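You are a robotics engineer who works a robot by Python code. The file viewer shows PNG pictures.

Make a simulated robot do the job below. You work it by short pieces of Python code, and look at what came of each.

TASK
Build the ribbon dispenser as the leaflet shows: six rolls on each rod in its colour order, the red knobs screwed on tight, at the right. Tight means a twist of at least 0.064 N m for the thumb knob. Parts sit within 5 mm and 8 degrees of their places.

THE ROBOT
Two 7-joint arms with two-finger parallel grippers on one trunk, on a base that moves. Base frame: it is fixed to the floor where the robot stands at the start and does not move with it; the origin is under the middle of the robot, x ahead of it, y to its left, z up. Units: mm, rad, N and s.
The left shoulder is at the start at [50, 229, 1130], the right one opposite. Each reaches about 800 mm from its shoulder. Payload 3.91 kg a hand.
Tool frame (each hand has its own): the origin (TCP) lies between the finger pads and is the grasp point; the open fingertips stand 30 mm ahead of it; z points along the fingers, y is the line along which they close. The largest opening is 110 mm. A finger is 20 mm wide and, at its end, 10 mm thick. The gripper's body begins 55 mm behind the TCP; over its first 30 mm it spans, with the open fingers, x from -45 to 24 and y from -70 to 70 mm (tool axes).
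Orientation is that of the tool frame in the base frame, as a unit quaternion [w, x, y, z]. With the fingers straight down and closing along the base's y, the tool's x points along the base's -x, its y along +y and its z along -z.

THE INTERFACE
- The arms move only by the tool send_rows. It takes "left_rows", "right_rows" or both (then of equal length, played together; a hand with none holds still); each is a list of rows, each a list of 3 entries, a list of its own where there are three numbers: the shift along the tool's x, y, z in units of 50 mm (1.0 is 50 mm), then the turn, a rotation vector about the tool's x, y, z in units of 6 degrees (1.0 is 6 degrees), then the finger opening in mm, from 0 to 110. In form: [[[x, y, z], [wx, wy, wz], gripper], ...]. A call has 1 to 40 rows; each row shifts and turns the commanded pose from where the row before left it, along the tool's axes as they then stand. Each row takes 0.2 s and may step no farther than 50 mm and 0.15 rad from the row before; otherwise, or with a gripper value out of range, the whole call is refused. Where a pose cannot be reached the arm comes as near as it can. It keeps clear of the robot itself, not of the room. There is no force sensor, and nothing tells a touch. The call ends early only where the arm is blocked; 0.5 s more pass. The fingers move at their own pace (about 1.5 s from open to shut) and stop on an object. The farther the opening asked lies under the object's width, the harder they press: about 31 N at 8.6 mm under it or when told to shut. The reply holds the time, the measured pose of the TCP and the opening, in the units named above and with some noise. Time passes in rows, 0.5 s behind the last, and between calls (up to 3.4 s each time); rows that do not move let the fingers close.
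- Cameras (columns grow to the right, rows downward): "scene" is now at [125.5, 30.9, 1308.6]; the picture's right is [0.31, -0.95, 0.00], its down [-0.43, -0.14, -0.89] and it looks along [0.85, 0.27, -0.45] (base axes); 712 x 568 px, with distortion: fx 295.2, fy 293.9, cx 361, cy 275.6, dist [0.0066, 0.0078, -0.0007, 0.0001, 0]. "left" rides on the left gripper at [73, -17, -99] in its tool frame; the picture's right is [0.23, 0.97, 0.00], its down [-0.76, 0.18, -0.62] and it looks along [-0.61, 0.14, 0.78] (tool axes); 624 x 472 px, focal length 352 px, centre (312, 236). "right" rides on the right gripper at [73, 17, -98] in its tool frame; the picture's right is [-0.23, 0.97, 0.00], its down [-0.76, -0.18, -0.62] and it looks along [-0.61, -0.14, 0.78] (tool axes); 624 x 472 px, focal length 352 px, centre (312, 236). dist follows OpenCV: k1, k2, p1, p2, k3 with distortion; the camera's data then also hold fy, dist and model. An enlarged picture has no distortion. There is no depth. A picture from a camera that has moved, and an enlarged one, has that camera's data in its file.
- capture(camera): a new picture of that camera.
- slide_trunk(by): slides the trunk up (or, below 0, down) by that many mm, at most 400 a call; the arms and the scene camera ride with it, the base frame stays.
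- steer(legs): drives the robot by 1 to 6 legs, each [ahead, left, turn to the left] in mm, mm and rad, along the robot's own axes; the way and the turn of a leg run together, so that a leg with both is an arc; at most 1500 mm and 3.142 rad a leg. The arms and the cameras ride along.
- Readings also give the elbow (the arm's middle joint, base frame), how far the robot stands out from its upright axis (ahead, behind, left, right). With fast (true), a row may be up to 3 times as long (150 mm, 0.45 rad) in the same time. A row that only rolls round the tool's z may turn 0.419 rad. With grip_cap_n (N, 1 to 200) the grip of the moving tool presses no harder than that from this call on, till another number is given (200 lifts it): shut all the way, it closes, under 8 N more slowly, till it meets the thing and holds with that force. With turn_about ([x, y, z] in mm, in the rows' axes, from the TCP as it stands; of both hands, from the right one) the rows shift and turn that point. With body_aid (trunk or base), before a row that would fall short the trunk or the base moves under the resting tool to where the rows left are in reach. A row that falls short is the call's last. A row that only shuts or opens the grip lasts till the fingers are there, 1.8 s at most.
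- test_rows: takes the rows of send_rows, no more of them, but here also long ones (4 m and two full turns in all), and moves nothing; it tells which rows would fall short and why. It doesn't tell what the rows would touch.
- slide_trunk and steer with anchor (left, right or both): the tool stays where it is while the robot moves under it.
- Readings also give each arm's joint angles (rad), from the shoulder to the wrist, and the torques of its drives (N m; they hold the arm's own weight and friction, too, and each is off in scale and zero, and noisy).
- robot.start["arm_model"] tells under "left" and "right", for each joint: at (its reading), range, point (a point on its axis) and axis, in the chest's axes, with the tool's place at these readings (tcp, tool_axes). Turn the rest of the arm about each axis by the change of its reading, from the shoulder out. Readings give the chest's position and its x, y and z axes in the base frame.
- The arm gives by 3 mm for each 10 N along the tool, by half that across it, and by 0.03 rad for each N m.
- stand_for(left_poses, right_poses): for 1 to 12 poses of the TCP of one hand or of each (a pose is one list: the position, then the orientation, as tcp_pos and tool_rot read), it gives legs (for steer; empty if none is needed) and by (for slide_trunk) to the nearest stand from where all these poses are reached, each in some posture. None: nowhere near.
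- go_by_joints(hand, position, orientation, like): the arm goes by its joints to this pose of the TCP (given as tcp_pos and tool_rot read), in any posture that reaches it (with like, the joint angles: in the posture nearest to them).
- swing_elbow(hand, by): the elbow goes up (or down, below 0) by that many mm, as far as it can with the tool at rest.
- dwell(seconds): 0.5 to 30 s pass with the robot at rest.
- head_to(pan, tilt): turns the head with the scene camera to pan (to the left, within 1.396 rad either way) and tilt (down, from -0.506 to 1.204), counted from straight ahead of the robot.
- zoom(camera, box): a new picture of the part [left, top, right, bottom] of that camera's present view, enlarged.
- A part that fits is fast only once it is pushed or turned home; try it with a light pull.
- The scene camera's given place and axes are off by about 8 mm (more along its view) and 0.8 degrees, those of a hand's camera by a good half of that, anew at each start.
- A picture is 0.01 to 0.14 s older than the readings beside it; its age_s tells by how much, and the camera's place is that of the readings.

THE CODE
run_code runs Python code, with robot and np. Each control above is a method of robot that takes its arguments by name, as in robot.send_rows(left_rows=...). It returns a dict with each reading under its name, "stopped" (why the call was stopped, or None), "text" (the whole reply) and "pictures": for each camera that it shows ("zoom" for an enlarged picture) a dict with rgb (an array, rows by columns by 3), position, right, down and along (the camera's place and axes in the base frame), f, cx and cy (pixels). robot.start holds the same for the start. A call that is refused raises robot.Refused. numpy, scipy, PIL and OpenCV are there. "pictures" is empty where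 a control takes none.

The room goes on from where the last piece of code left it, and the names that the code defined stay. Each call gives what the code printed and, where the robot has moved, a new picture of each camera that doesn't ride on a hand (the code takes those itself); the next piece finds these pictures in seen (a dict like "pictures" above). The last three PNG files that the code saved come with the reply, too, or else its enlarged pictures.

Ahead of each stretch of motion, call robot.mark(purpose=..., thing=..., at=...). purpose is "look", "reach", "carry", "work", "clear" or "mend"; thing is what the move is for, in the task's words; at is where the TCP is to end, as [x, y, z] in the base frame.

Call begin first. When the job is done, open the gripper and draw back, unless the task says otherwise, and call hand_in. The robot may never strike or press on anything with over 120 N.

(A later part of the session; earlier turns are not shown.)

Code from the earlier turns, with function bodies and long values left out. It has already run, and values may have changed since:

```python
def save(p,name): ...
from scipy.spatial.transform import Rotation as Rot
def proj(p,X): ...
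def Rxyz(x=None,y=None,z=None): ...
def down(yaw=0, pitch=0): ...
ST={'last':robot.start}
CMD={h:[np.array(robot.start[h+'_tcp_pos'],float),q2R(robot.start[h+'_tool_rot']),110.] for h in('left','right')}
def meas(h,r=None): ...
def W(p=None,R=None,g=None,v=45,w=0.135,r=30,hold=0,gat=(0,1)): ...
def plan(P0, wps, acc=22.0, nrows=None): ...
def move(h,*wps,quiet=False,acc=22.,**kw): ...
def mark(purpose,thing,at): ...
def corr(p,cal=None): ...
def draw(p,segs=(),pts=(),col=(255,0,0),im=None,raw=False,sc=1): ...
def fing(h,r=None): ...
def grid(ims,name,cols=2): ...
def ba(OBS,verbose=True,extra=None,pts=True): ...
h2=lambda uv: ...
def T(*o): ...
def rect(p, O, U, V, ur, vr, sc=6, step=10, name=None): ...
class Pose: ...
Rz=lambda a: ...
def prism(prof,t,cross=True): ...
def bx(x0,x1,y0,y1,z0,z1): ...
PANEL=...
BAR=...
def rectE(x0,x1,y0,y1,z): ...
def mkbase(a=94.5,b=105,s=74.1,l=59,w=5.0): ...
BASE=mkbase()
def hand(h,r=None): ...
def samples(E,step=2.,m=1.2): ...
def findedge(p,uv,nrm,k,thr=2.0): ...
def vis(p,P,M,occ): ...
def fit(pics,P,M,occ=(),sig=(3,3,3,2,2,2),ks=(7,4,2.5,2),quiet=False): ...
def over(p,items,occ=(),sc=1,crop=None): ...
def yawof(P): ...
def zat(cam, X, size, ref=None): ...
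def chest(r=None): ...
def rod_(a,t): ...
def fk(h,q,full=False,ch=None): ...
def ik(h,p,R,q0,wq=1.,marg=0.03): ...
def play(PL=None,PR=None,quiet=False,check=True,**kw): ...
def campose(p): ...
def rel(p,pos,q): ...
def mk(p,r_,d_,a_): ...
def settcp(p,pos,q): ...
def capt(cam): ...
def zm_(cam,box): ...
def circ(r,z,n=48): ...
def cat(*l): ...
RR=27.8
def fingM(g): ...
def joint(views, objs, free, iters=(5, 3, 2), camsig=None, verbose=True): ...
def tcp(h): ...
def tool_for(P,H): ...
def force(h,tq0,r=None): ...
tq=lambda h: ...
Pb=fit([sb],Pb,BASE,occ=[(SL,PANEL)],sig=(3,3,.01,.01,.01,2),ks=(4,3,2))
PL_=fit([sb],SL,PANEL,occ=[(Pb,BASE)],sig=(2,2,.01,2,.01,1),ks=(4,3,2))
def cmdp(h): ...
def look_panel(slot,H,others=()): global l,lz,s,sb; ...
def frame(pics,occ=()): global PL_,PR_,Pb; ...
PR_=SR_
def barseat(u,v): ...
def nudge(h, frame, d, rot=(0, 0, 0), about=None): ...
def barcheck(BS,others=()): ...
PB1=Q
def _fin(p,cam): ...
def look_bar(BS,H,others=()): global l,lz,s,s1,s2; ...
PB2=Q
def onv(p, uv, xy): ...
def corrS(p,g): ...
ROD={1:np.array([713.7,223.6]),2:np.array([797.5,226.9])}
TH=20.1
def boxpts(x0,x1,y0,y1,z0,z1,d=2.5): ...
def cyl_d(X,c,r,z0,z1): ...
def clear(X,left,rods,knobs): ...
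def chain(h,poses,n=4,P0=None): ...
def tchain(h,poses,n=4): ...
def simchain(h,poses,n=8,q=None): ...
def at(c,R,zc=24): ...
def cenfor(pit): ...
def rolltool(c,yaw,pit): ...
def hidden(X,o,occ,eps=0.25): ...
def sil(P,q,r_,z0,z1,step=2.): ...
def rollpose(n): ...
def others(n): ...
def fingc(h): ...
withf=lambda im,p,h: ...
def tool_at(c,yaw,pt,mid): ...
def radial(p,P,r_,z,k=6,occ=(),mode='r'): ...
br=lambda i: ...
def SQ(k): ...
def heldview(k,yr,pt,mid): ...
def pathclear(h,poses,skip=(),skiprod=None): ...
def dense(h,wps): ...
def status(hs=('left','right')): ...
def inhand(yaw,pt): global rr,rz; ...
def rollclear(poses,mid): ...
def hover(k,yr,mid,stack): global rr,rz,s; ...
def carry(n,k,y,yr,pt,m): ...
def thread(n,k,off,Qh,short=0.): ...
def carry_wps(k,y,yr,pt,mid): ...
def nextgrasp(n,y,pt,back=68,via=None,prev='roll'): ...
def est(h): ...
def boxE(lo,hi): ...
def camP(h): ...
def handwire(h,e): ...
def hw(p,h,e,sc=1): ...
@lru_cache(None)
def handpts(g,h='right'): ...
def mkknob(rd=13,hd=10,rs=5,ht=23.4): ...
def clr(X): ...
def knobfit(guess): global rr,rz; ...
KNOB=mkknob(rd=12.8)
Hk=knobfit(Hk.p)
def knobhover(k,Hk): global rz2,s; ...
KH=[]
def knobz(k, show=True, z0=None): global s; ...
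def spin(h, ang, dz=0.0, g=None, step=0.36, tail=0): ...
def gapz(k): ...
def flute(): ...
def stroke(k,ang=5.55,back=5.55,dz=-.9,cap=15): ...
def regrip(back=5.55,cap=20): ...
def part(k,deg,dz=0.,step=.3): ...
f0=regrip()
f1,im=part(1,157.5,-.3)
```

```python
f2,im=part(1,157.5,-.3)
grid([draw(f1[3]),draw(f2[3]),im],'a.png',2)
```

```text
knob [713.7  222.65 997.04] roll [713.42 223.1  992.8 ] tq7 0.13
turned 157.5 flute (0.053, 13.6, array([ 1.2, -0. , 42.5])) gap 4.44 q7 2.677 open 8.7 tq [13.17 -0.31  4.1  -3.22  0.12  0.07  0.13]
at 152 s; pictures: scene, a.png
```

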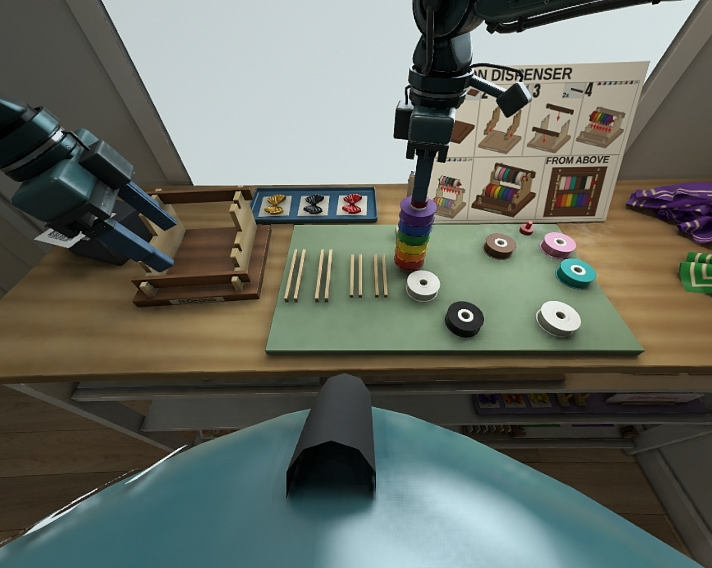

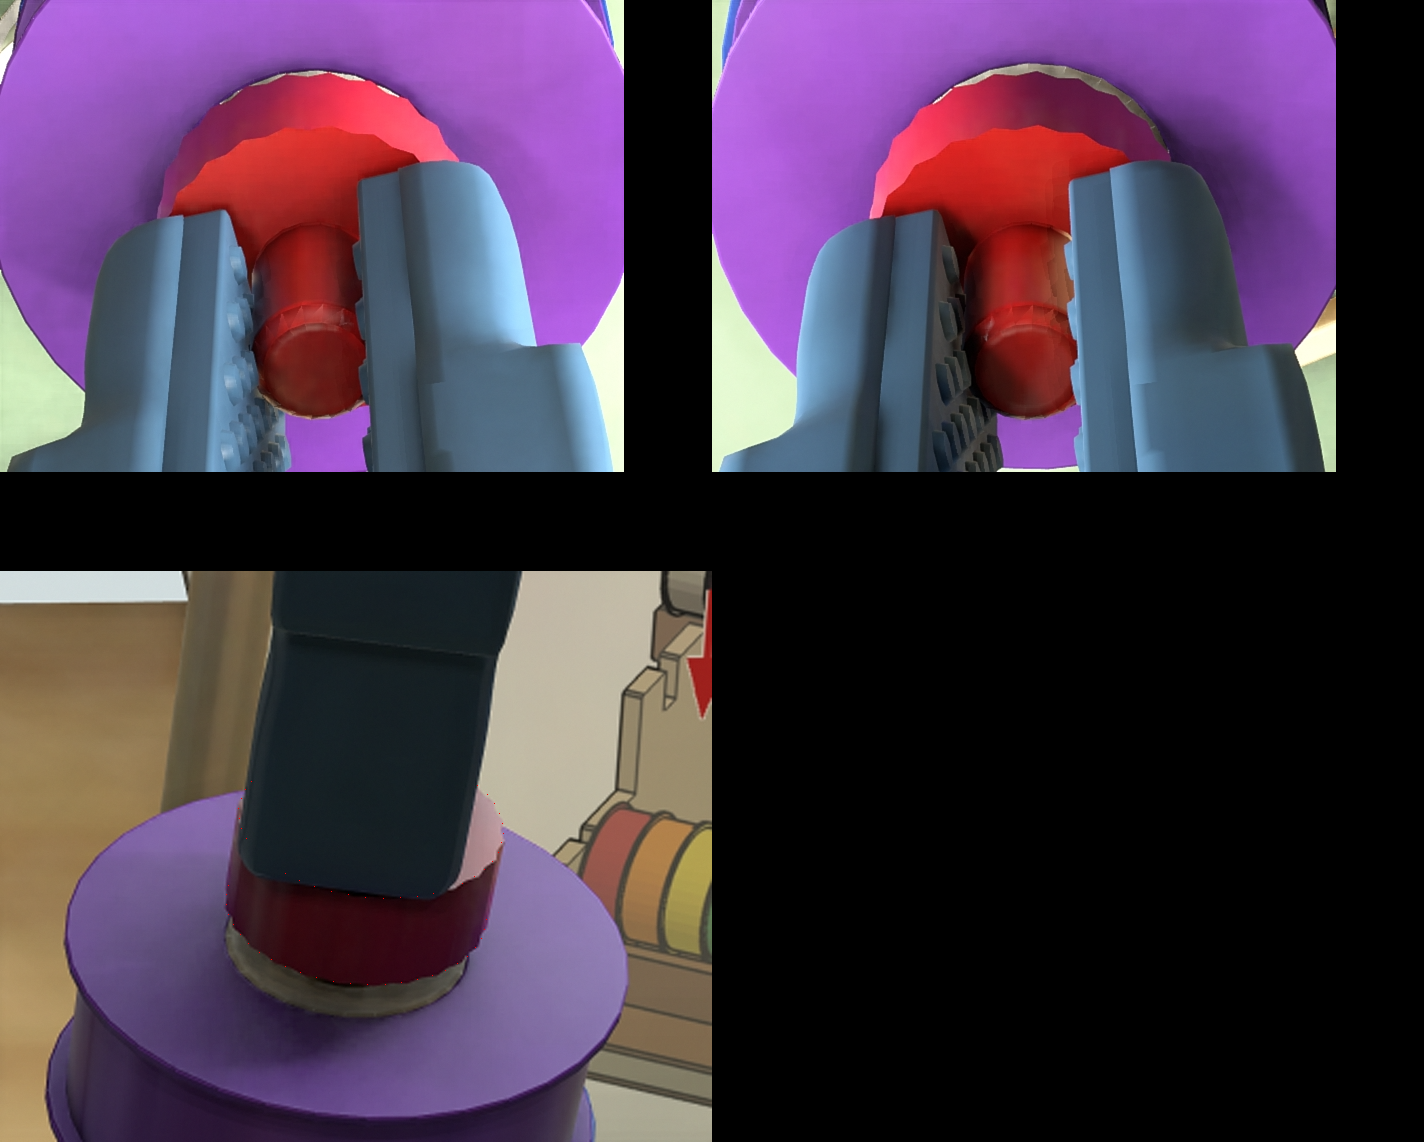

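```python
sc=capt('scene');STK0=zat('scene',[[*ROD[1],860],[*ROD[1],1005]],60,sc)
def box_d(X,P,M):
    x=P.inv()(X);o=1e9
    for lo,hi in M['B']:
        d=np.maximum(lo-x,x-hi);o=min(o,np.where((d<0).all(1),d.max(1),np.linalg.norm(np.maximum(d,0),axis=1)).min())
    return o
def rodseat(u,v):
    a=PL_([u-89.5,0,v]);b=PR_([u-89.5,0,v]);ax=(b-a)/np.linalg.norm(b-a);return Pose((a+b)/2,Rxyz(x=[0,0,1],z=ax))   # z toward the knob, x up
RS={1:rodseat(59.3,41.35),2:rodseat(125.4,87.25)};print(RS)
def placetool(k,pit,phi,zc,along=0.):
    # hand pose for the seated rod; phi>0 leans the hand toward the robot
    S_=RS[k];ax=S_.R.apply([0,0,1]);yaw=np.degrees(np.arctan2(ax[1],ax[0]));R=Rot.from_rotvec(ax*np.radians(phi))*down(yaw,pit-90)
    return Pose(S_([0,0,along])-R.apply([0,0,zc]),R)
def frameclear(X,low=False):
    d=dict(L=box_d(X,PL_,PANEL),R=box_d(X,PR_,PANEL),rear=box_d(X,PB1,BAR),front=box_d(X,PB2,BAR),base=box_d(X,Pb,BASE))
    if low: d['low']=cyl_d(RS[1].inv()(X),[0,0],RR,-66,56)
    return d
print(placetool(2,68,45,23,-5).R.apply([0,0,1]))
for k,phis in((1,(-12,-6,0)),(2,(35,42,48,55))):
    for pit in(62,72):
        for zc in(22,25):
            o=[]
            for phi in phis:
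                T_=placetool(k,pit,phi,zc,-5);d=frameclear(T_(handpts(62,'left')),k==2);n_=min(d,key=d.get);o.append('%d: %s %.1f'%(phi,n_,d[n_]))
            print(k,pit,zc,' | '.join(o))
save(STK0,'a.png')
```

```text
{1: P[690.95 604.83 896.55] rpy[180.   -89.99 -82.96], 2: P[756.56 612.82 942.45] rpy[-180.    -89.99  -82.96]}
[ 0.6   0.45 -0.66]
1 62 22 -12: front 3.9 | -6: front -0.0 | 0: front -1.2
1 62 25 -12: R 5.2 | -6: front 2.4 | 0: front -1.2
1 72 22 -12: front 4.9 | -6: front 0.9 | 0: front -1.2
1 72 25 -12: front 7.7 | -6: front 3.7 | 0: front -0.5
2 62 22 35: rear -3.6 | 42: rear -0.4 | 48: rear 3.1 | 55: low 1.7
2 62 25 35: rear -1.4 | 42: rear 1.8 | 48: low 4.5 | 55: low 1.7
2 72 22 35: rear -2.7 | 42: rear 0.3 | 48: rear 4.1 | 55: low 1.7
2 72 25 35: rear -0.4 | 42: rear 3.1 | 48: low 4.5 | 55: low 1.7
at 152 s; pictures: a.png
```

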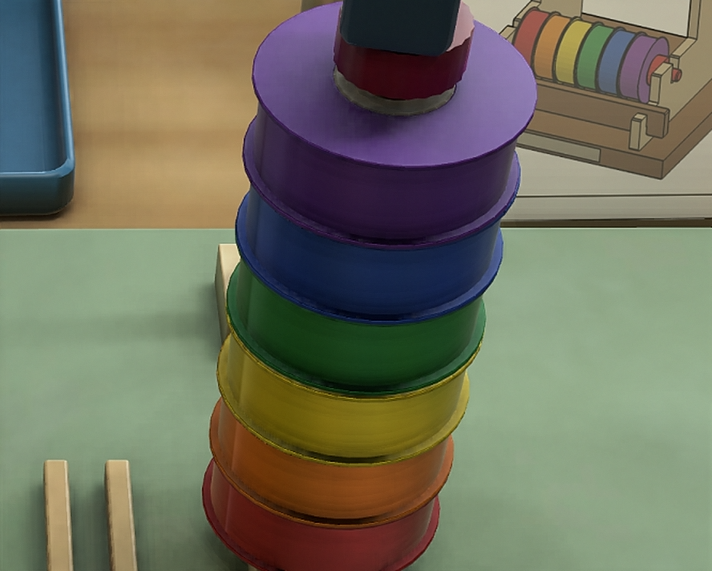

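```python
LP,LZ=72.,23.5
Rl=down(-55,LP);cS=np.array([*ROD[1],932.9]);Tl=Pose(cS-Rl.apply([0,0,LZ]),Rl)
pre=Tl.p-Rl.apply([0,0,48])
wl=[W([600,430,1015],down(-60,52),72,r=70),W(pre-Rl.apply([0,0,35]),Rl,r=28),W(pre,v=20,hold=1)]
dl=dense('left',wl+[W(Tl.p)]);pathclear('left',dl);print(min(min(frameclear(p_[0]+p_[1].apply(handpts(72,'left'))).values()) for p_ in dl))
PLs=plan(CMD['left'],wl);p,R,g=CMD['right'];PRs=[[p,R,20]]*3+spin('right',-5.5,g=20,step=.41)
print(len(PLs),len(PRs));mark('reach','rolls on the rod',Tl.p)
play(PL=PLs,PR=PRs)
def stackfit(k,pics,z0=0.):
    out=[]
    for p_ in pics:
        M=dict(S=lambda P,q:cat(*[circ(RR,z,90) for z in(-40,-20,0,20,40)]),B=[],C=[(26.2,-60,60)])
        out.append(fit([p_],Pose([*ROD[k],932.9+z0],Rz(0)),M,sig=(3,3,2,.01,.01,.01),ks=(10,6,4,3),quiet=True))
    return out,M
l=capt('left');e=est('left');l['occ']=[(e,fingM(72)),(e,dict(B=[bx(-24,24,-57,57,-98,-55)]))];lz=zat('left',[cS],330,l)
(Ql,),M=stackfit(1,[lz]);print(Ql,'in tool',e.inv()(Ql.p))
sc=capt('scene');s=zat('scene',[[*ROD[1],860],[*ROD[1],1020],pre],90,sc)
grid([withf(over(lz,[(Ql,M)]),lz,'left'),withf(draw(s),s,'left')],'a.png')
```

```text
clear [('stack1', 8.2), ('mat', 22.7), ('rod1', 31.0), ('rod2', 40.1), ('white1', 46.0)]
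87.45208108950601
11 20
left t 156.8 cmd [674.7  279.3  954.99] err [ 1.7  -0.3  -0.49] fk [ 1.23 -1.9  -0.65] rot [ 0.07 -0.15 -0.1 ] open 72.3 | q [1.035, 0.654, -1.365, 2.033, 0.445, -0.497, 0.73] tq [10.74, 0.04, 5.74, 3.13, -0.22, 0.85, -0.08]
right t 156.8 cmd [ 714.09  224.54 1037.8 ] err [-1.09 -1.54  3.5 ] fk [ 0.16 -0.72  1.87] rot [ 0.03 -0.11  0.27] open 19.5 | q [1.813, 0.424, -1.606, 1.459, -1.36, 1.656, -2.674] tq [13.33, -0.88, 5.43, -1.25, 0.04, 0.03, 0.12]
P[714.5  222.62 935.02] rpy[ 0.  0. -0.] in tool [-2.42 -0.45 71.38]
at 157 s; pictures: scene, a.png
```

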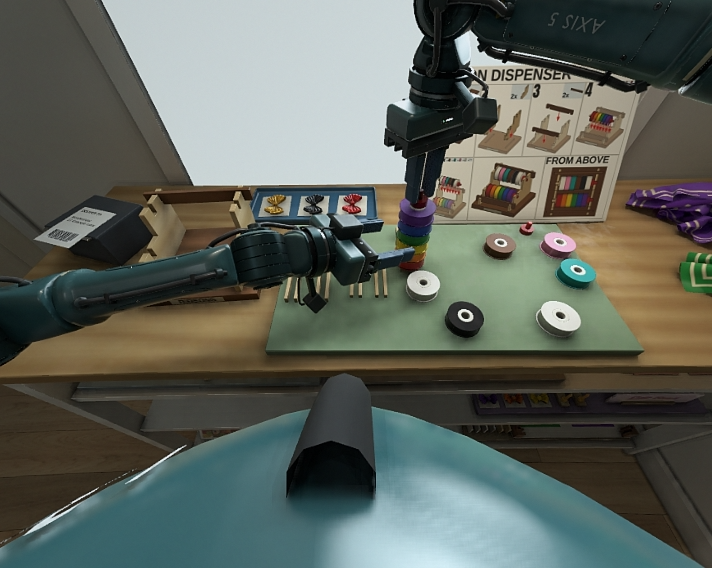

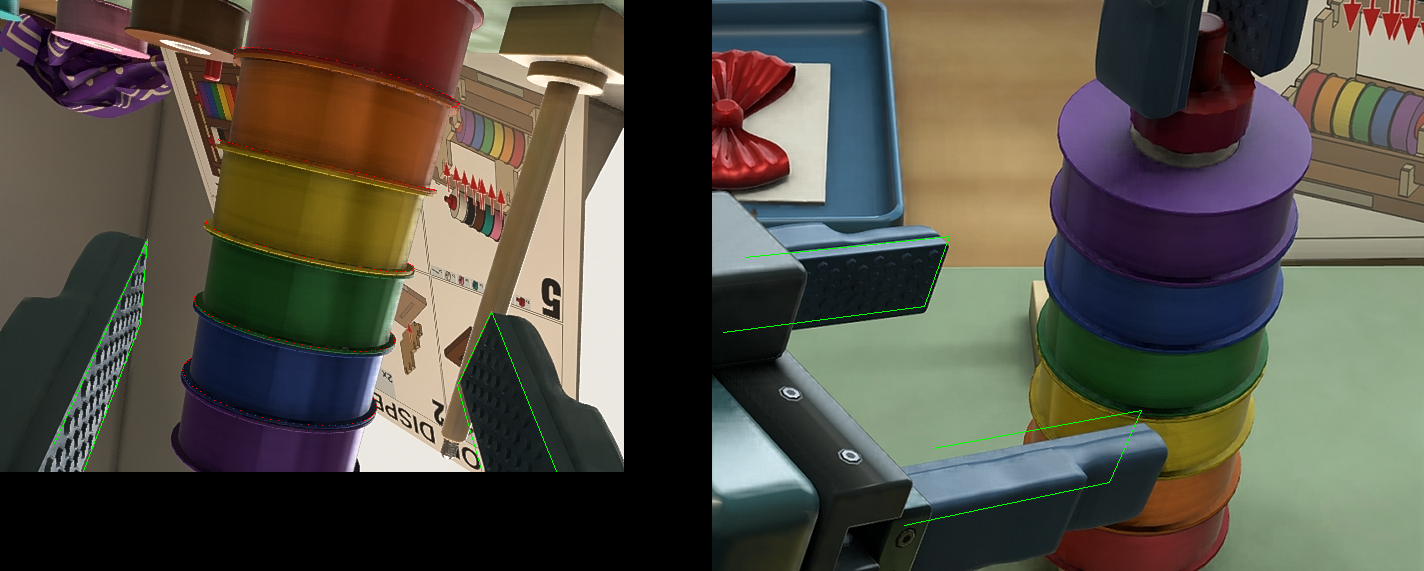

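```python
pl=Tl.p+Rl.apply([-1.8,-.4,0]);mark('reach','rolls on the rod',pl)
move('left',W(pl,v=18,hold=1),W(g=0,hold=1),grip_cap_n=200);tl0=tq('left')
mark('work','rod',pl+[0,0,-6])
move('left',W(pl+[0,0,-7],v=4,hold=1));print('F',force('left',tl0))
l=capt('left');e=est('left');lz=zat('left',[cS],330,l);lz['occ']=[(e,fingM(meas('left')[2]))]
sc=capt('scene');s=zat('scene',[[*ROD[1],860],[*ROD[1],1020]],70,sc);STK1=s
grid([withf(draw(lz),lz,'left'),withf(draw(s),s,'left')],'a.png')
```

```text
left t 159.1 cmd [700.87 241.22 941.87] err [0.23 0.18 1.83] fk [ 0.94 -0.15 -0.47] rot [ 0.02 -0.2  -0.28] open 51.0 | q [1.037, 0.51, -1.374, 1.871, 0.435, -0.478, 0.709] tq [10.23, 0.27, 4.86, 2.8, -0.05, 0.52, -0.09]
left t 160.0 cmd [700.87 241.22 934.87] err [-0.97 -1.12  7.93] fk [-0.56 -0.56  8.25] rot [-0.63 -1.05 -0.44] open 51.0 | q [1.021, 0.506, -1.365, 1.868, 0.412, -0.464, 0.707] tq [5.68, 1.36, 0.71, 0.62, 0.62, -0.94, -0.02]
F [ 0.57 -1.16 -9.12  0.26  0.28  0.03]
at 160 s; pictures: scene, a.png
```

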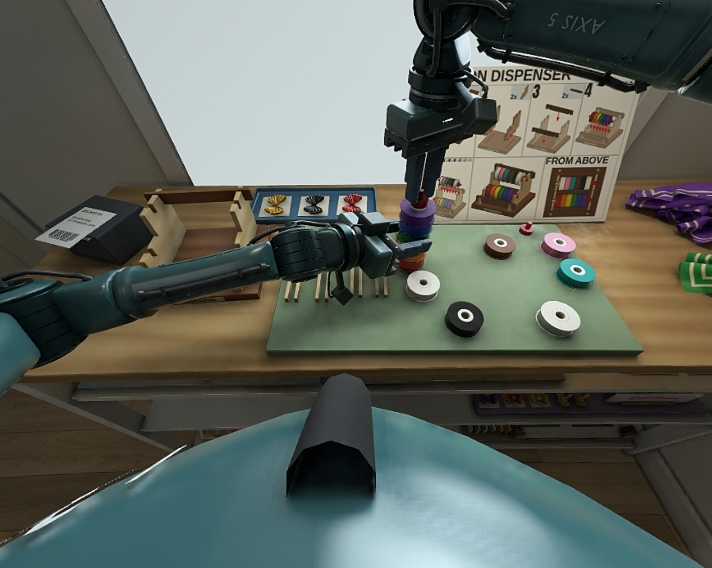

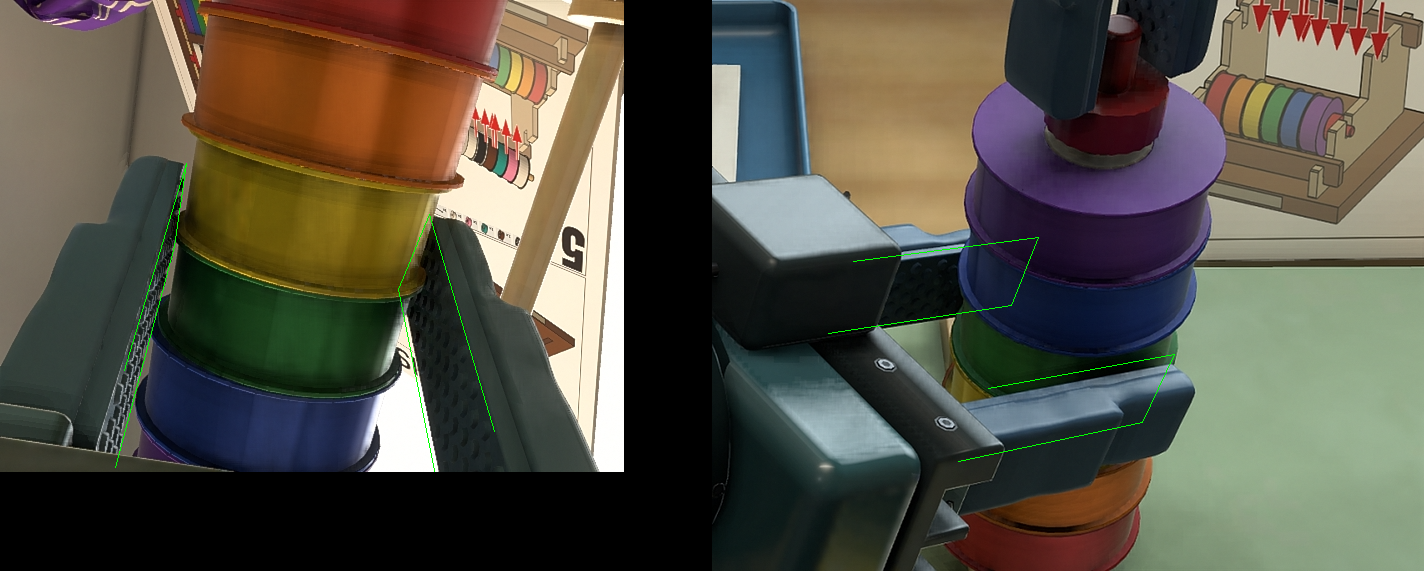

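```python
Qr=Rot.from_rotvec(np.radians([1.1,1.7,0]));pp_=pl+[0,0,-13.5];cc=pp_+Rl.apply([0,0,LZ])
move('left',W(cc+Qr.apply(pp_-cc),Qr*Rl,v=4,hold=1));print('F',force('left',tl0))
mark('work','red knob',CMD['right'][0])
play(PR=[[*CMD['right'][:2],0]],quiet=True,grip_cap_n=18);f0=flute();Kq,im0=knobz(1,False,997.3);print('flute',f0[:3],'gap',gapz(1))
f1,im=part(1,97.5,0,step=.2)
grid([draw(f0[3]),draw(f1[3]),im0,im],'a.png',2);status(['left'])
```

```text
left t 160.6 cmd [701.1  241.08 929.1 ] err [ 1.3  -0.98 12.7 ] fk [ 0.35 -0.75 13.49] rot [-1.52 -2.03 -0.26] open 51.0 | q [1.033, 0.504, -1.372, 1.862, 0.435, -0.469, 0.707] tq [2.24, 2.24, -2.41, -1.29, 1.17, -2.21, -0.01]
F [  2.27  -2.18 -15.75   0.71   0.69  -0.16]
knob [713.7  223.92 997.15] roll [713.79 223.43 992.8 ] tq7 0.08
flute (0.004, 7.5, array([ 2.8,  0.8, 38.5])) gap 4.279146816324928
knob [713.7  224.32 996.85] roll [713.02 224.01 992.8 ] tq7 0.12
turned 97.5 flute (0.061, 0.9, array([-0.8, -0.4, 44.6])) gap 4.53 q7 -0.984 open 8.9 tq [14.48  0.17  5.96 -1.45  0.11 -0.17  0.12]
left t 165.1 cmd [701.1  241.08 929.1 ] err [ 0.3   0.12 13.7 ] fk [ 0.65  0.91 11.39] rot [-1.58 -1.82 -0.22] open 51.0 | q [1.035, 0.508, -1.372, 1.866, 0.438, -0.471, 0.709] tq [4.18, 2.15, -1.81, -0.54, 1.23, -2.15, -0.08]
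at 165 s; pictures: scene, a.png
```

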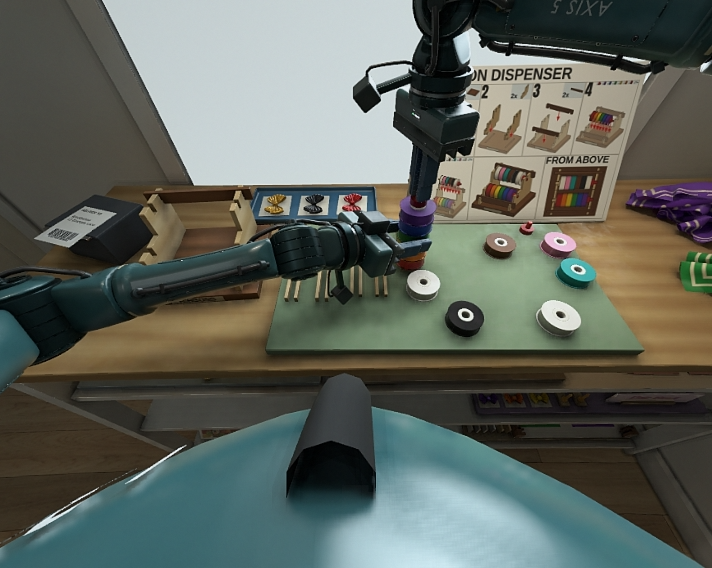

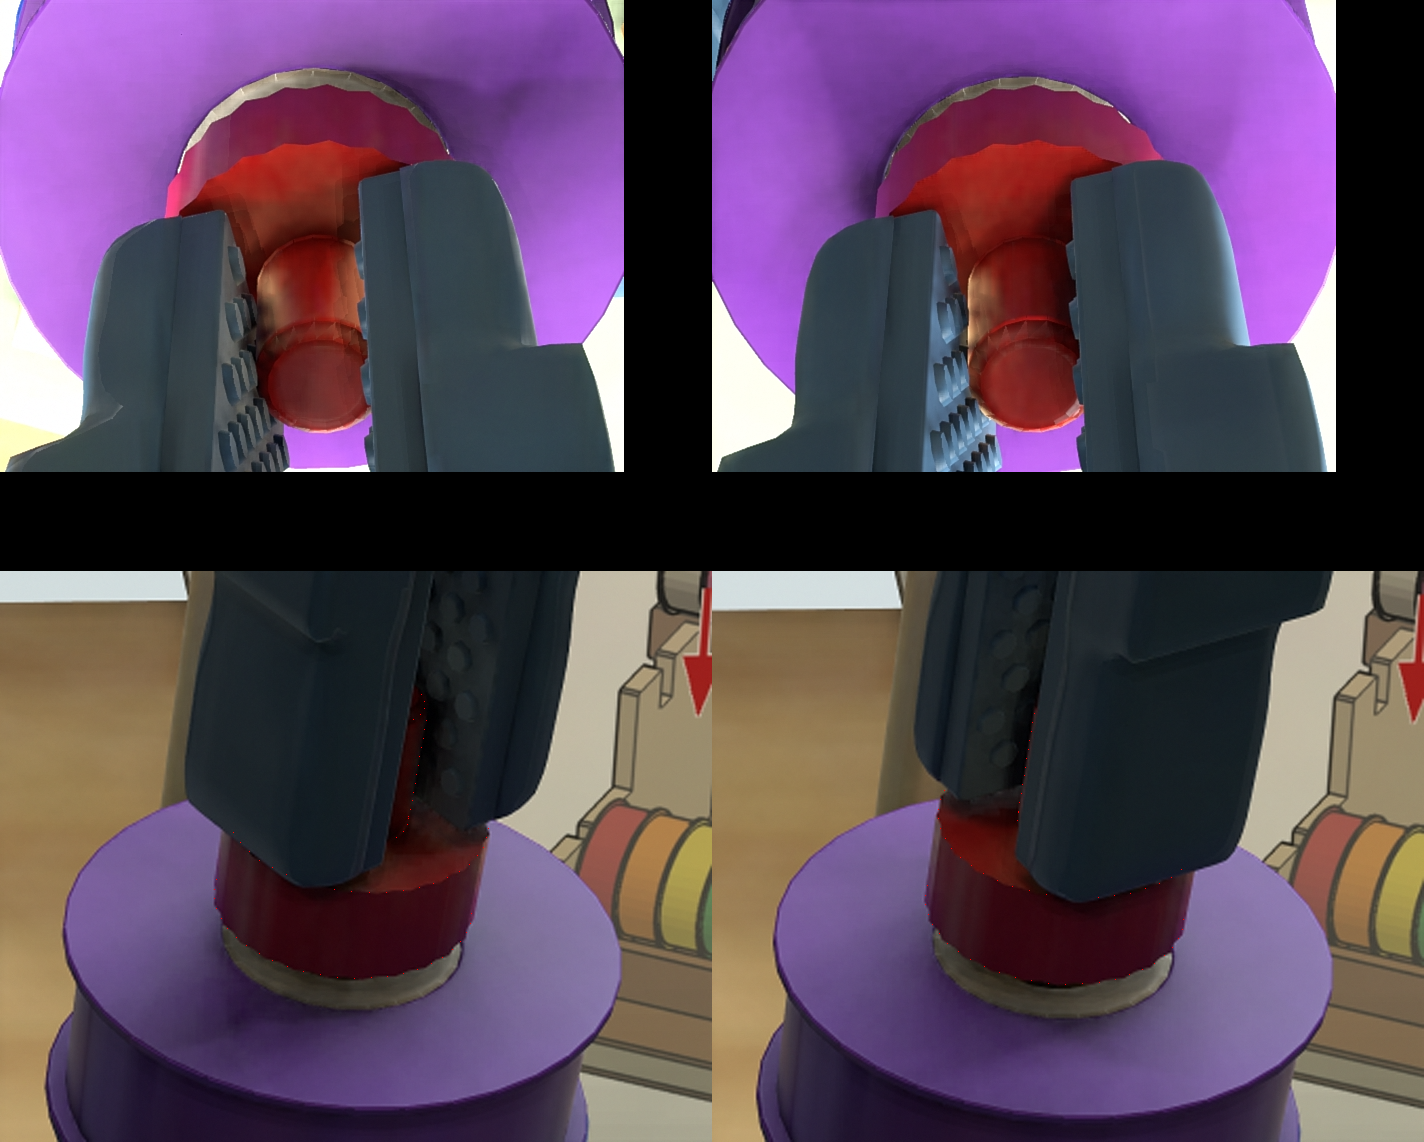

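```python
KNOB2=dict(S=lambda P,q:cat(circ(12.85,10,96),circ(12.85,0,96)),B=[],C=KNOB['C'])
TOPM2=dict(S=lambda P,q:cat(circ(RR,0,200),circ(11.9,0,90)),B=[],C=[(RR,-TH,0)])
GP={'k':np.array([0.3,0,43.3]),'z':997.2}
def gap2(k,name='a.png'):
    e=est('right');g=meas('right')[2];fo=[(e,dict(B=[bx(-10.6,10.6,*sorted([s_*(g/2-.7),s_*(g/2+11)]),-55,30.7) for s_ in(-1,1)]+[bx(-10.6,10.6,*sorted([s_*g/2,s_*(g/2+15.5)]),-55,4) for s_ in(-1,1)]))]
    sc=capt('scene');s=zat('scene',[[*ROD[k],998]],44,sc);rr=capt('right');rz=zat('right',[e(GP['k'])],165,rr);s['occ']=rz['occ']=fo
    A_=[];b_=[];ims=[]
    for p_,K0,R0_ in((s,Pose([*ROD[k],GP['z']],Rz(0)),Pose([*ROD[k],992.8],Rz(0))),(rz,Pose(e(GP['k']),Rz(0)),Pose(e(GP['k'])-[0,0,GP['z']-992.8],Rz(0)))):
        sg=(.01,3,3,.01,.01,.01) if p_ is s else(2,2,.3,.01,.01,.01)
        Rq=fit([p_],R0_,TOPM2,occ=[(K0,dict(B=[],C=[(14,0,10)]))],sig=(3,3,.01 if p_ is s else 2,.01,.01,.01),ks=(20,12,6,3),quiet=True)
        best=None
        for d in([0,0,0],[0,0,.9],[0,0,-.9],[0,.9,0],[0,-.9,0]) if p_ is s else([0,0,0],[.8,0,0],[-.8,0,0],[0,.8,0],[0,-.8,0]):
            Kq=fit([p_],Pose(K0.p+d,K0.R),KNOB2,sig=sg,ks=(8,5,4),quiet=True);q,X,uv,nr=vis(p_,Kq,KNOB2,[]);mm,ok,gr=findedge(p_,uv,nr,3);sco=(np.minimum(gr,15)*ok).mean()
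            if best is None or sco>best[0]: best=(sco,Kq)
        Kq=best[1];v=Kq.p-corr(p_)['position'];v/=np.linalg.norm(v);u1=np.cross(v,[0,0,1]);u1/=np.linalg.norm(u1);u2=np.cross(u1,v)
        A_+=[u1,u2];b_+=[u1@(Kq.p-Rq.p),u2@(Kq.p-Rq.p)];ims.append(over(p_,[(Kq,KNOB2),(Rq,TOPM2)]))
    x,res,_,_=np.linalg.lstsq(np.array(A_),np.array(b_),rcond=None);print('knob-roll',x,'resid',np.array(A_)@x-b_,'sd',np.sqrt(np.diag(np.linalg.inv(np.array(A_).T@np.array(A_))))*.1)
    if name: grid(ims,name)
    return x
gap2(1)
```

```text
knob-roll [0.53 0.24 4.23] resid [ 0.05  0.03 -0.   -0.06] sd [0.11 0.09 0.14]
at 165 s; pictures: a.png
```

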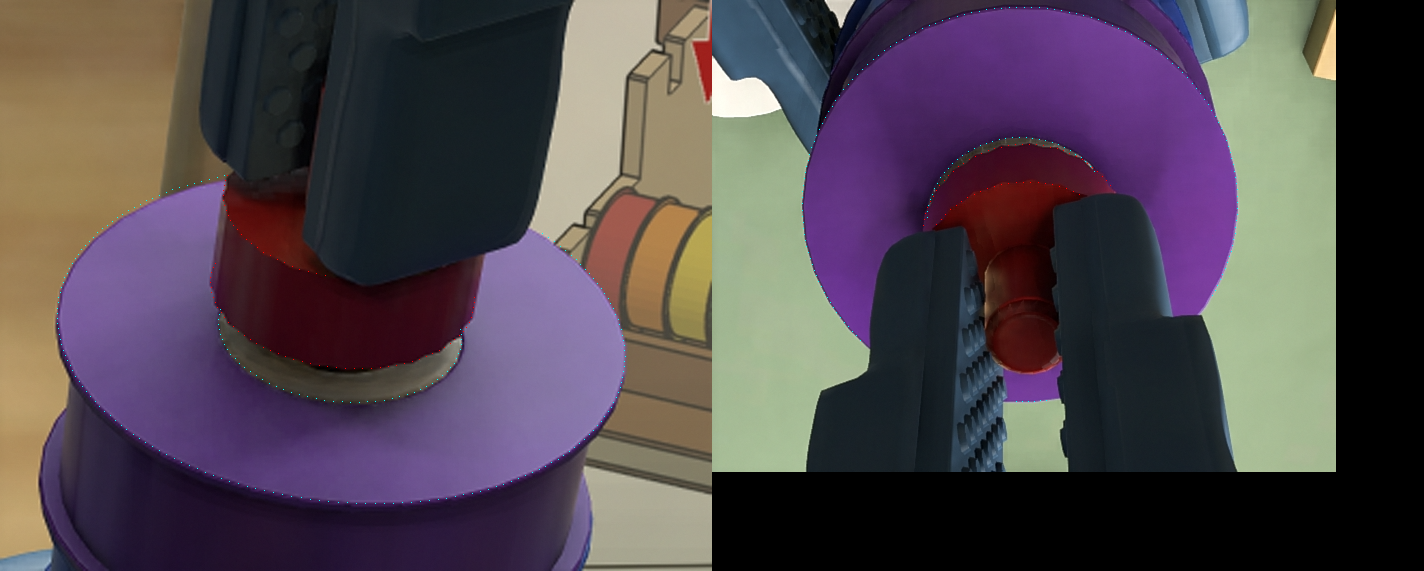

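```python
def flute():
    e=est('right');rr=capt('right');P=Pose(e(GP['k']),e.R*Rot.from_euler('x',180,degrees=True));rz=zat('right',[e([0,0,40])],110,rr);rz['occ']=[(e,fingM(meas('right')[2]))]
    best=None
    for dx in(-1.2,0,1.2):
        Q=fit([rz],P.add(np.array([dx,0,0,0,0,0])),KNOB2,sig=(2,2,.3,.01,.01,.01),ks=(12,8,6),quiet=True);q,X,uv,nr=vis(rz,Q,KNOB2,[]);mm,ok,gr=findedge(rz,uv,nr,4);sco=(np.minimum(gr,12)*ok).mean()
        if best is None or sco>best[0]: best=(sco,Q)
    Q=best[1];q=corr(rz);o=[]
    for z in(0,10):
        a=np.radians(np.arange(-40,50,.5));X=np.c_[12.85*np.cos(a),12.85*np.sin(a),0*a+z]
        uv=proj(q,Q(X));nr=proj(q,Q(X*[1.05,1.05,1]))-uv;L=np.linalg.norm(nr,axis=1);nr/=L[:,None]
        m,ok,g=findedge(rz,uv,nr,7);d=((m-uv)*nr).sum(1)/L*.64;d-=np.polyval(np.polyfit(a,d,2),a)
        c=(d*np.exp(24j*a)).mean();o+=[round(float(abs(c)),3),round(float(np.degrees(np.angle(c))/24%15),1)]
    return o,e.inv()(Q.p).round(1),rz
fa=flute();print(fa[:2])
play(PR=spin('right',np.radians(172.5),0,step=.25));fb=flute();print(fb[:2]);gap2(1);grid([draw(fa[2]),draw(fb[2])],'b.png')
```

```text
([0.074, 0.1, 0.076, 14.9], array([-0.4, -0.3, 43.3]))
right t 168.4 cmd [ 714.09  224.54 1037.8 ] err [ 0.31 -0.64  3.1 ] fk [ 0.4  -1.82  3.05] rot [-0.26  0.01  0.02] open 8.9 | q [2.098, 0.351, -2.04, 1.45, -1.044, 1.395, 1.937] tq [14.51, -0.39, 5.36, -2.74, 0.09, -0.22, 0.23]
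([0.043, 2.8, 0.054, 2.6], array([-1.5, -0.1, 43.3]))
knob-roll [0.42 0.09 3.34] resid [ 0.44 -0.2   0.34  0.35] sd [0.09 0.08 0.11]
at 168 s; pictures: scene, a.png, b.png
```

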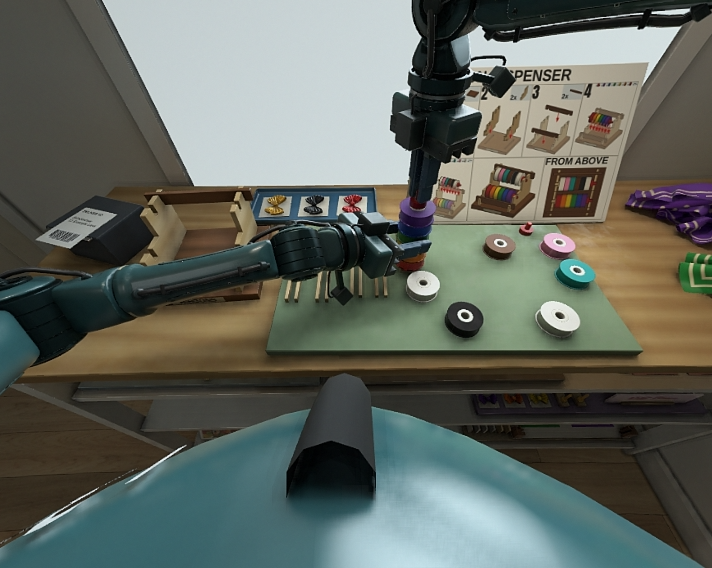

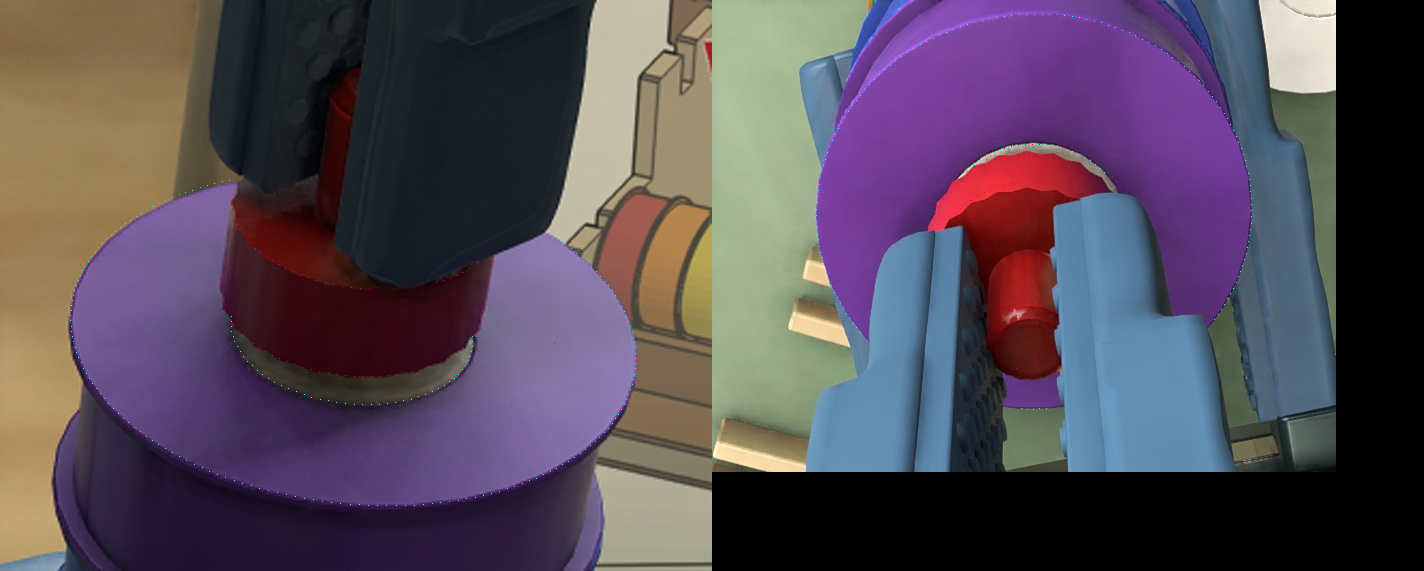

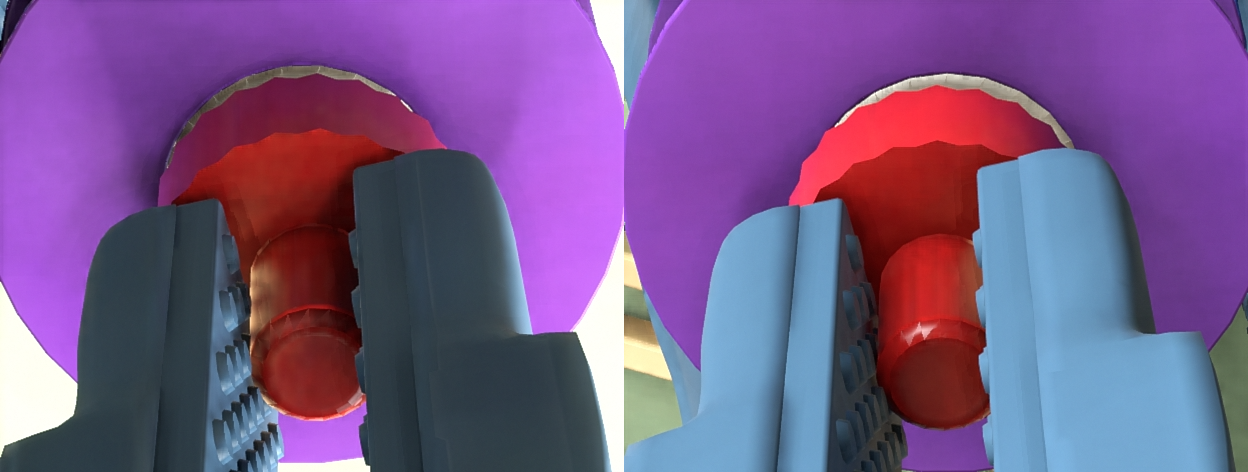

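```python
GP['z']=996.5
play(PR=spin('right',np.radians(52.5),-.3,step=.2));fc=flute();print(fc[:2]);gap2(1);grid([draw(fb[2]),draw(fc[2])],'b.png')
```

```text
right t 170.0 cmd [ 714.09  224.54 1037.5 ] err [-0.99  0.56  3.  ] fk [-0.62  0.09  4.17] rot [-0.05 -0.32 -0.08] open 8.8 | q [2.194, 0.304, -2.18, 1.457, -0.918, 1.309, 2.801] tq [14.24, 0.14, 4.35, -3.77, 0.09, -0.14, 0.23]
([0.062, 9.9, 0.07, 9.5], array([ 0.1, -0.1, 43.3]))
knob-roll [0.25 0.38 3.48] resid [-0.07  0.05 -0.   -0.09] sd [0.11 0.08 0.14]
at 170 s; pictures: scene, a.png, b.png
```

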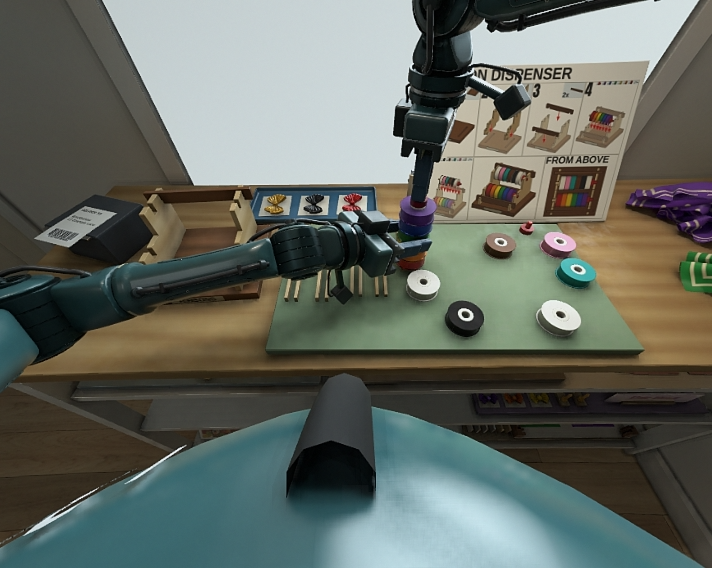

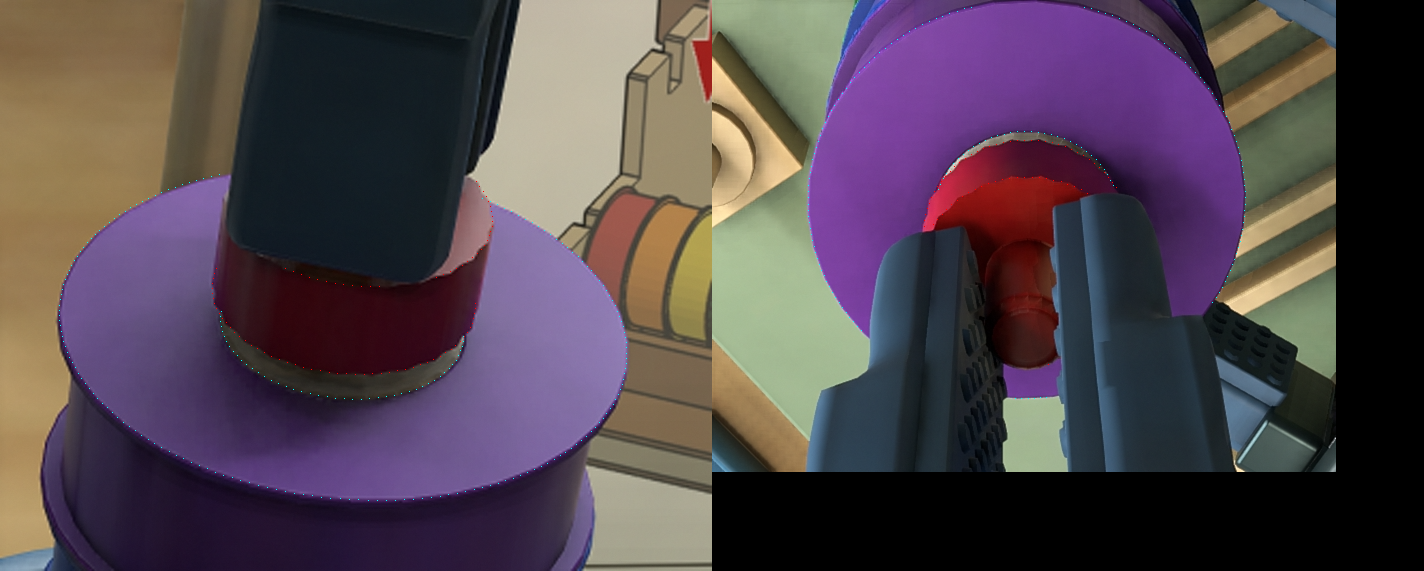

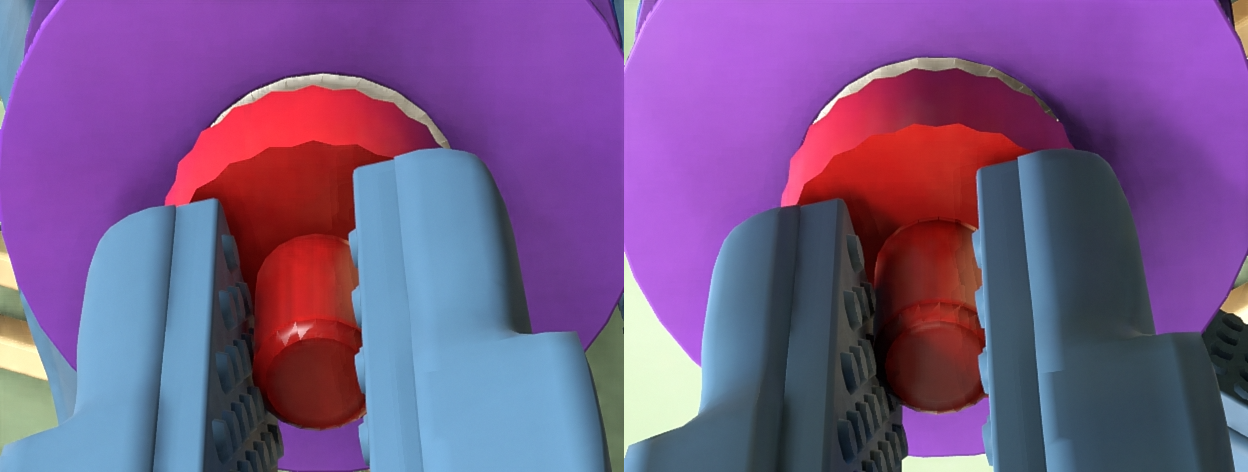

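```python
mark('work','red knob',CMD['right'][0])
p,R,g=CMD['right'];play(PR=[[p,R,20]]+spin('right',np.radians(-100),g=20,step=.41),quiet=True);print('open tq7',tq('right')[6])
play(PR=[[*CMD['right'][:2],0]],quiet=True,grip_cap_n=26);fa=flute();print(fa[:2],tq('right')[6])
play(PR=spin('right',np.radians(52.5),0,step=.16),quiet=True);fb=flute();print(fb[:2],tq('right')[6])
play(PR=spin('right',np.radians(19),0,step=.16),quiet=True);fc=flute();print(fc[:2],tq('right')[6])
gap2(1);grid([draw(fa[2]),draw(fb[2]),draw(fc[2])],'b.png');status()
```

```text
open tq7 0.2
([0.04, 0.8, 0.065, 1.5], array([-1.5,  0.3, 43.2])) 0.17
([0.027, 0.2, 0.062, 1.1], array([-0.5, -0.1, 43.2])) 0.17
([0.046, 3.4, 0.078, 3.7], array([-0.3, -0.2, 43.2])) 0.19
knob-roll [0.49 0.17 3.4 ] resid [-0.09  0.05 -0.04 -0.09] sd [0.1  0.08 0.12]
left t 177.8 cmd [701.1  241.08 929.1 ] err [ 0.5   0.12 13.6 ] fk [ 0.2  -0.85 11.81] rot [-1.15 -1.39 -0.1 ] open 51.0 | q [1.037, 0.506, -1.375, 1.862, 0.443, -0.475, 0.707] tq [3.88, 2.58, -2.29, -0.66, 1.12, -2.21, -0.13]
right t 177.8 cmd [ 714.09  224.54 1037.5 ] err [-0.39 -0.84  1.7 ] fk [-0.5  -1.28  1.62] rot [ 0.01 -0.16 -0.06] open 8.8 | q [2.133, 0.333, -2.096, 1.452, -0.997, 1.358, 2.337] tq [13.63, -0.48, 4.67, -2.94, -0.07, -0.1, 0.19]
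at 178 s; pictures: scene, a.png, b.png
```

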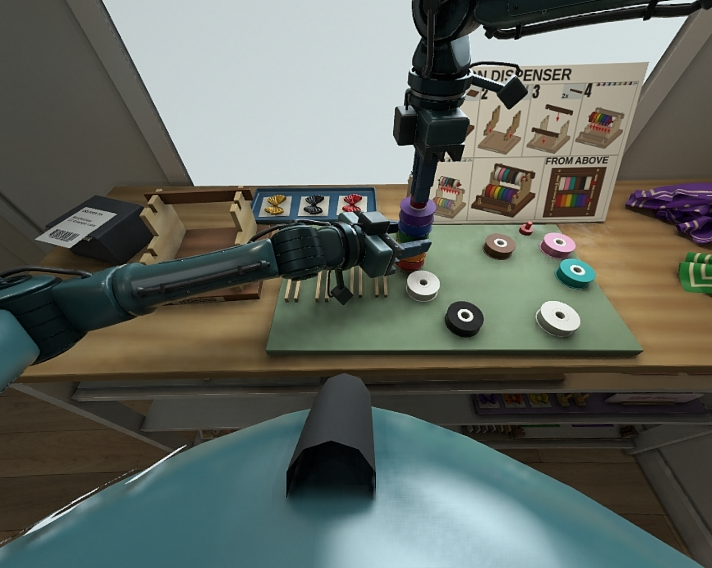

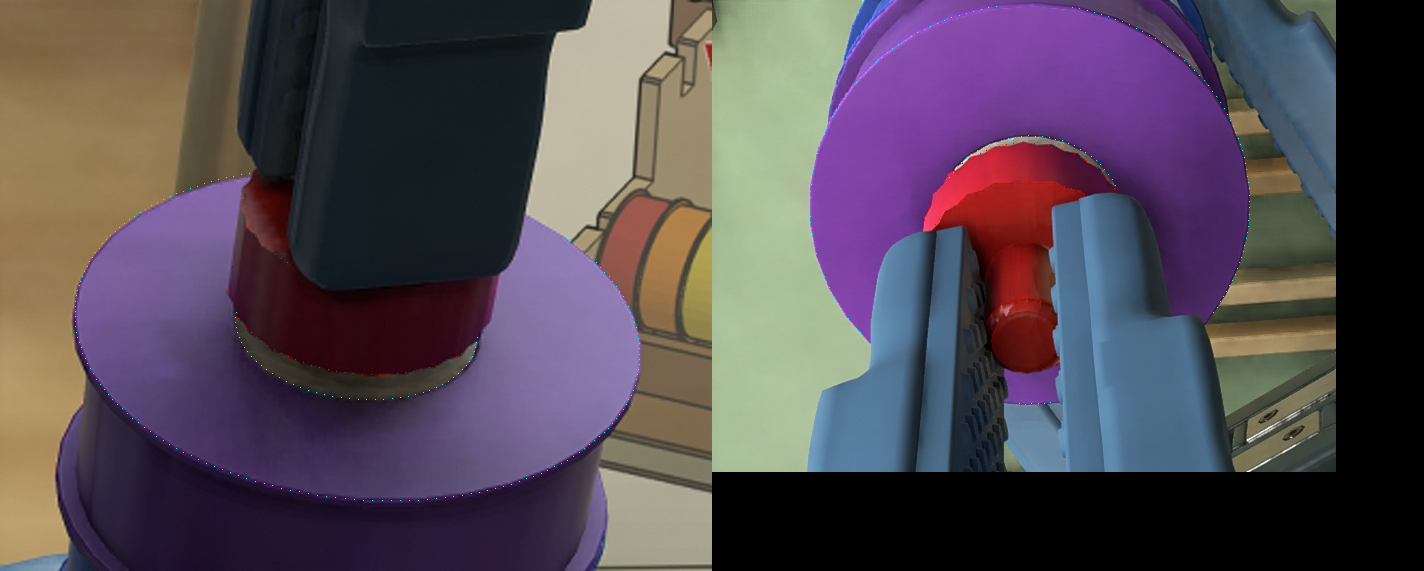

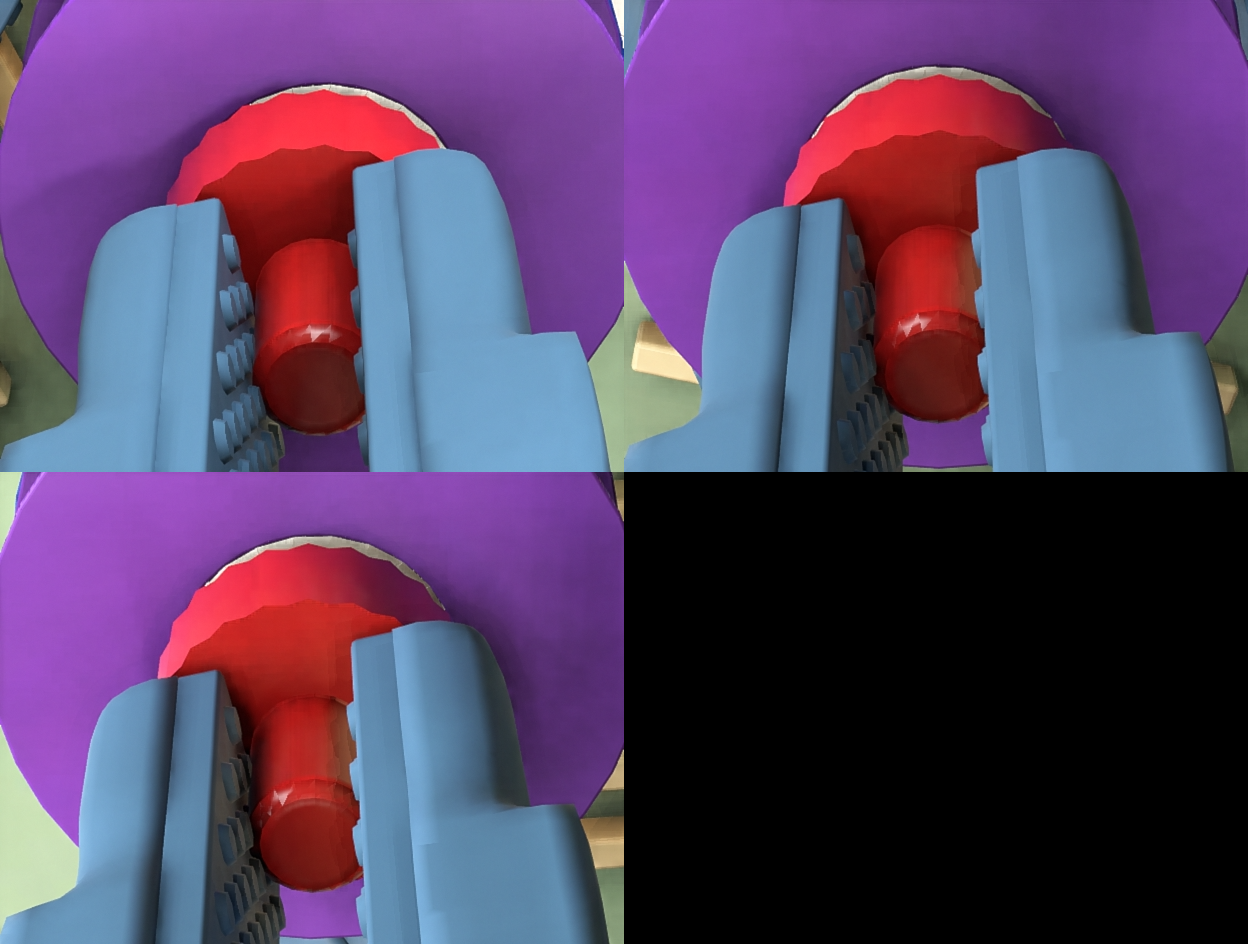

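```python
def creep(deg=4.,n=4):
    p,R,g=CMD['right'];fr=np.cumsum(np.linspace(2,.6,n));fr/=fr[-1]
    play(PR=[[p,R*Rot.from_rotvec([0,0,np.radians(deg)*f]),g] for f in fr],quiet=True);f=flute()
    print('flute',f[:2],'tq7',tq('right')[6],'q7',ST['last']['right_joint angles'][6],'roterr',np.degrees((meas('right')[1]*CMD['right'][1].inv()).as_rotvec()).round(2));return f
for i in range(3): creep()
```

```text
flute ([0.067, 5.9, 0.081, 6.4], array([-0.2, -0.1, 43.3])) tq7 0.26 q7 2.4 roterr [ 0.01 -0.16  0.2 ]
flute ([0.064, 9.4, 0.071, 9.0], array([-0. , -0.2, 43.3])) tq7 0.21 q7 2.468 roterr [-0.08 -0.24  0.15]
flute ([0.055, 11.9, 0.074, 12.4], array([ 0.2, -0.1, 43.3])) tq7 0.16 q7 2.532 roterr [ 0.08 -0.24  0.18]
at 182 s; pictures: scene, 570_zoom.png, 574_zoom.png, 578_zoom.png
```

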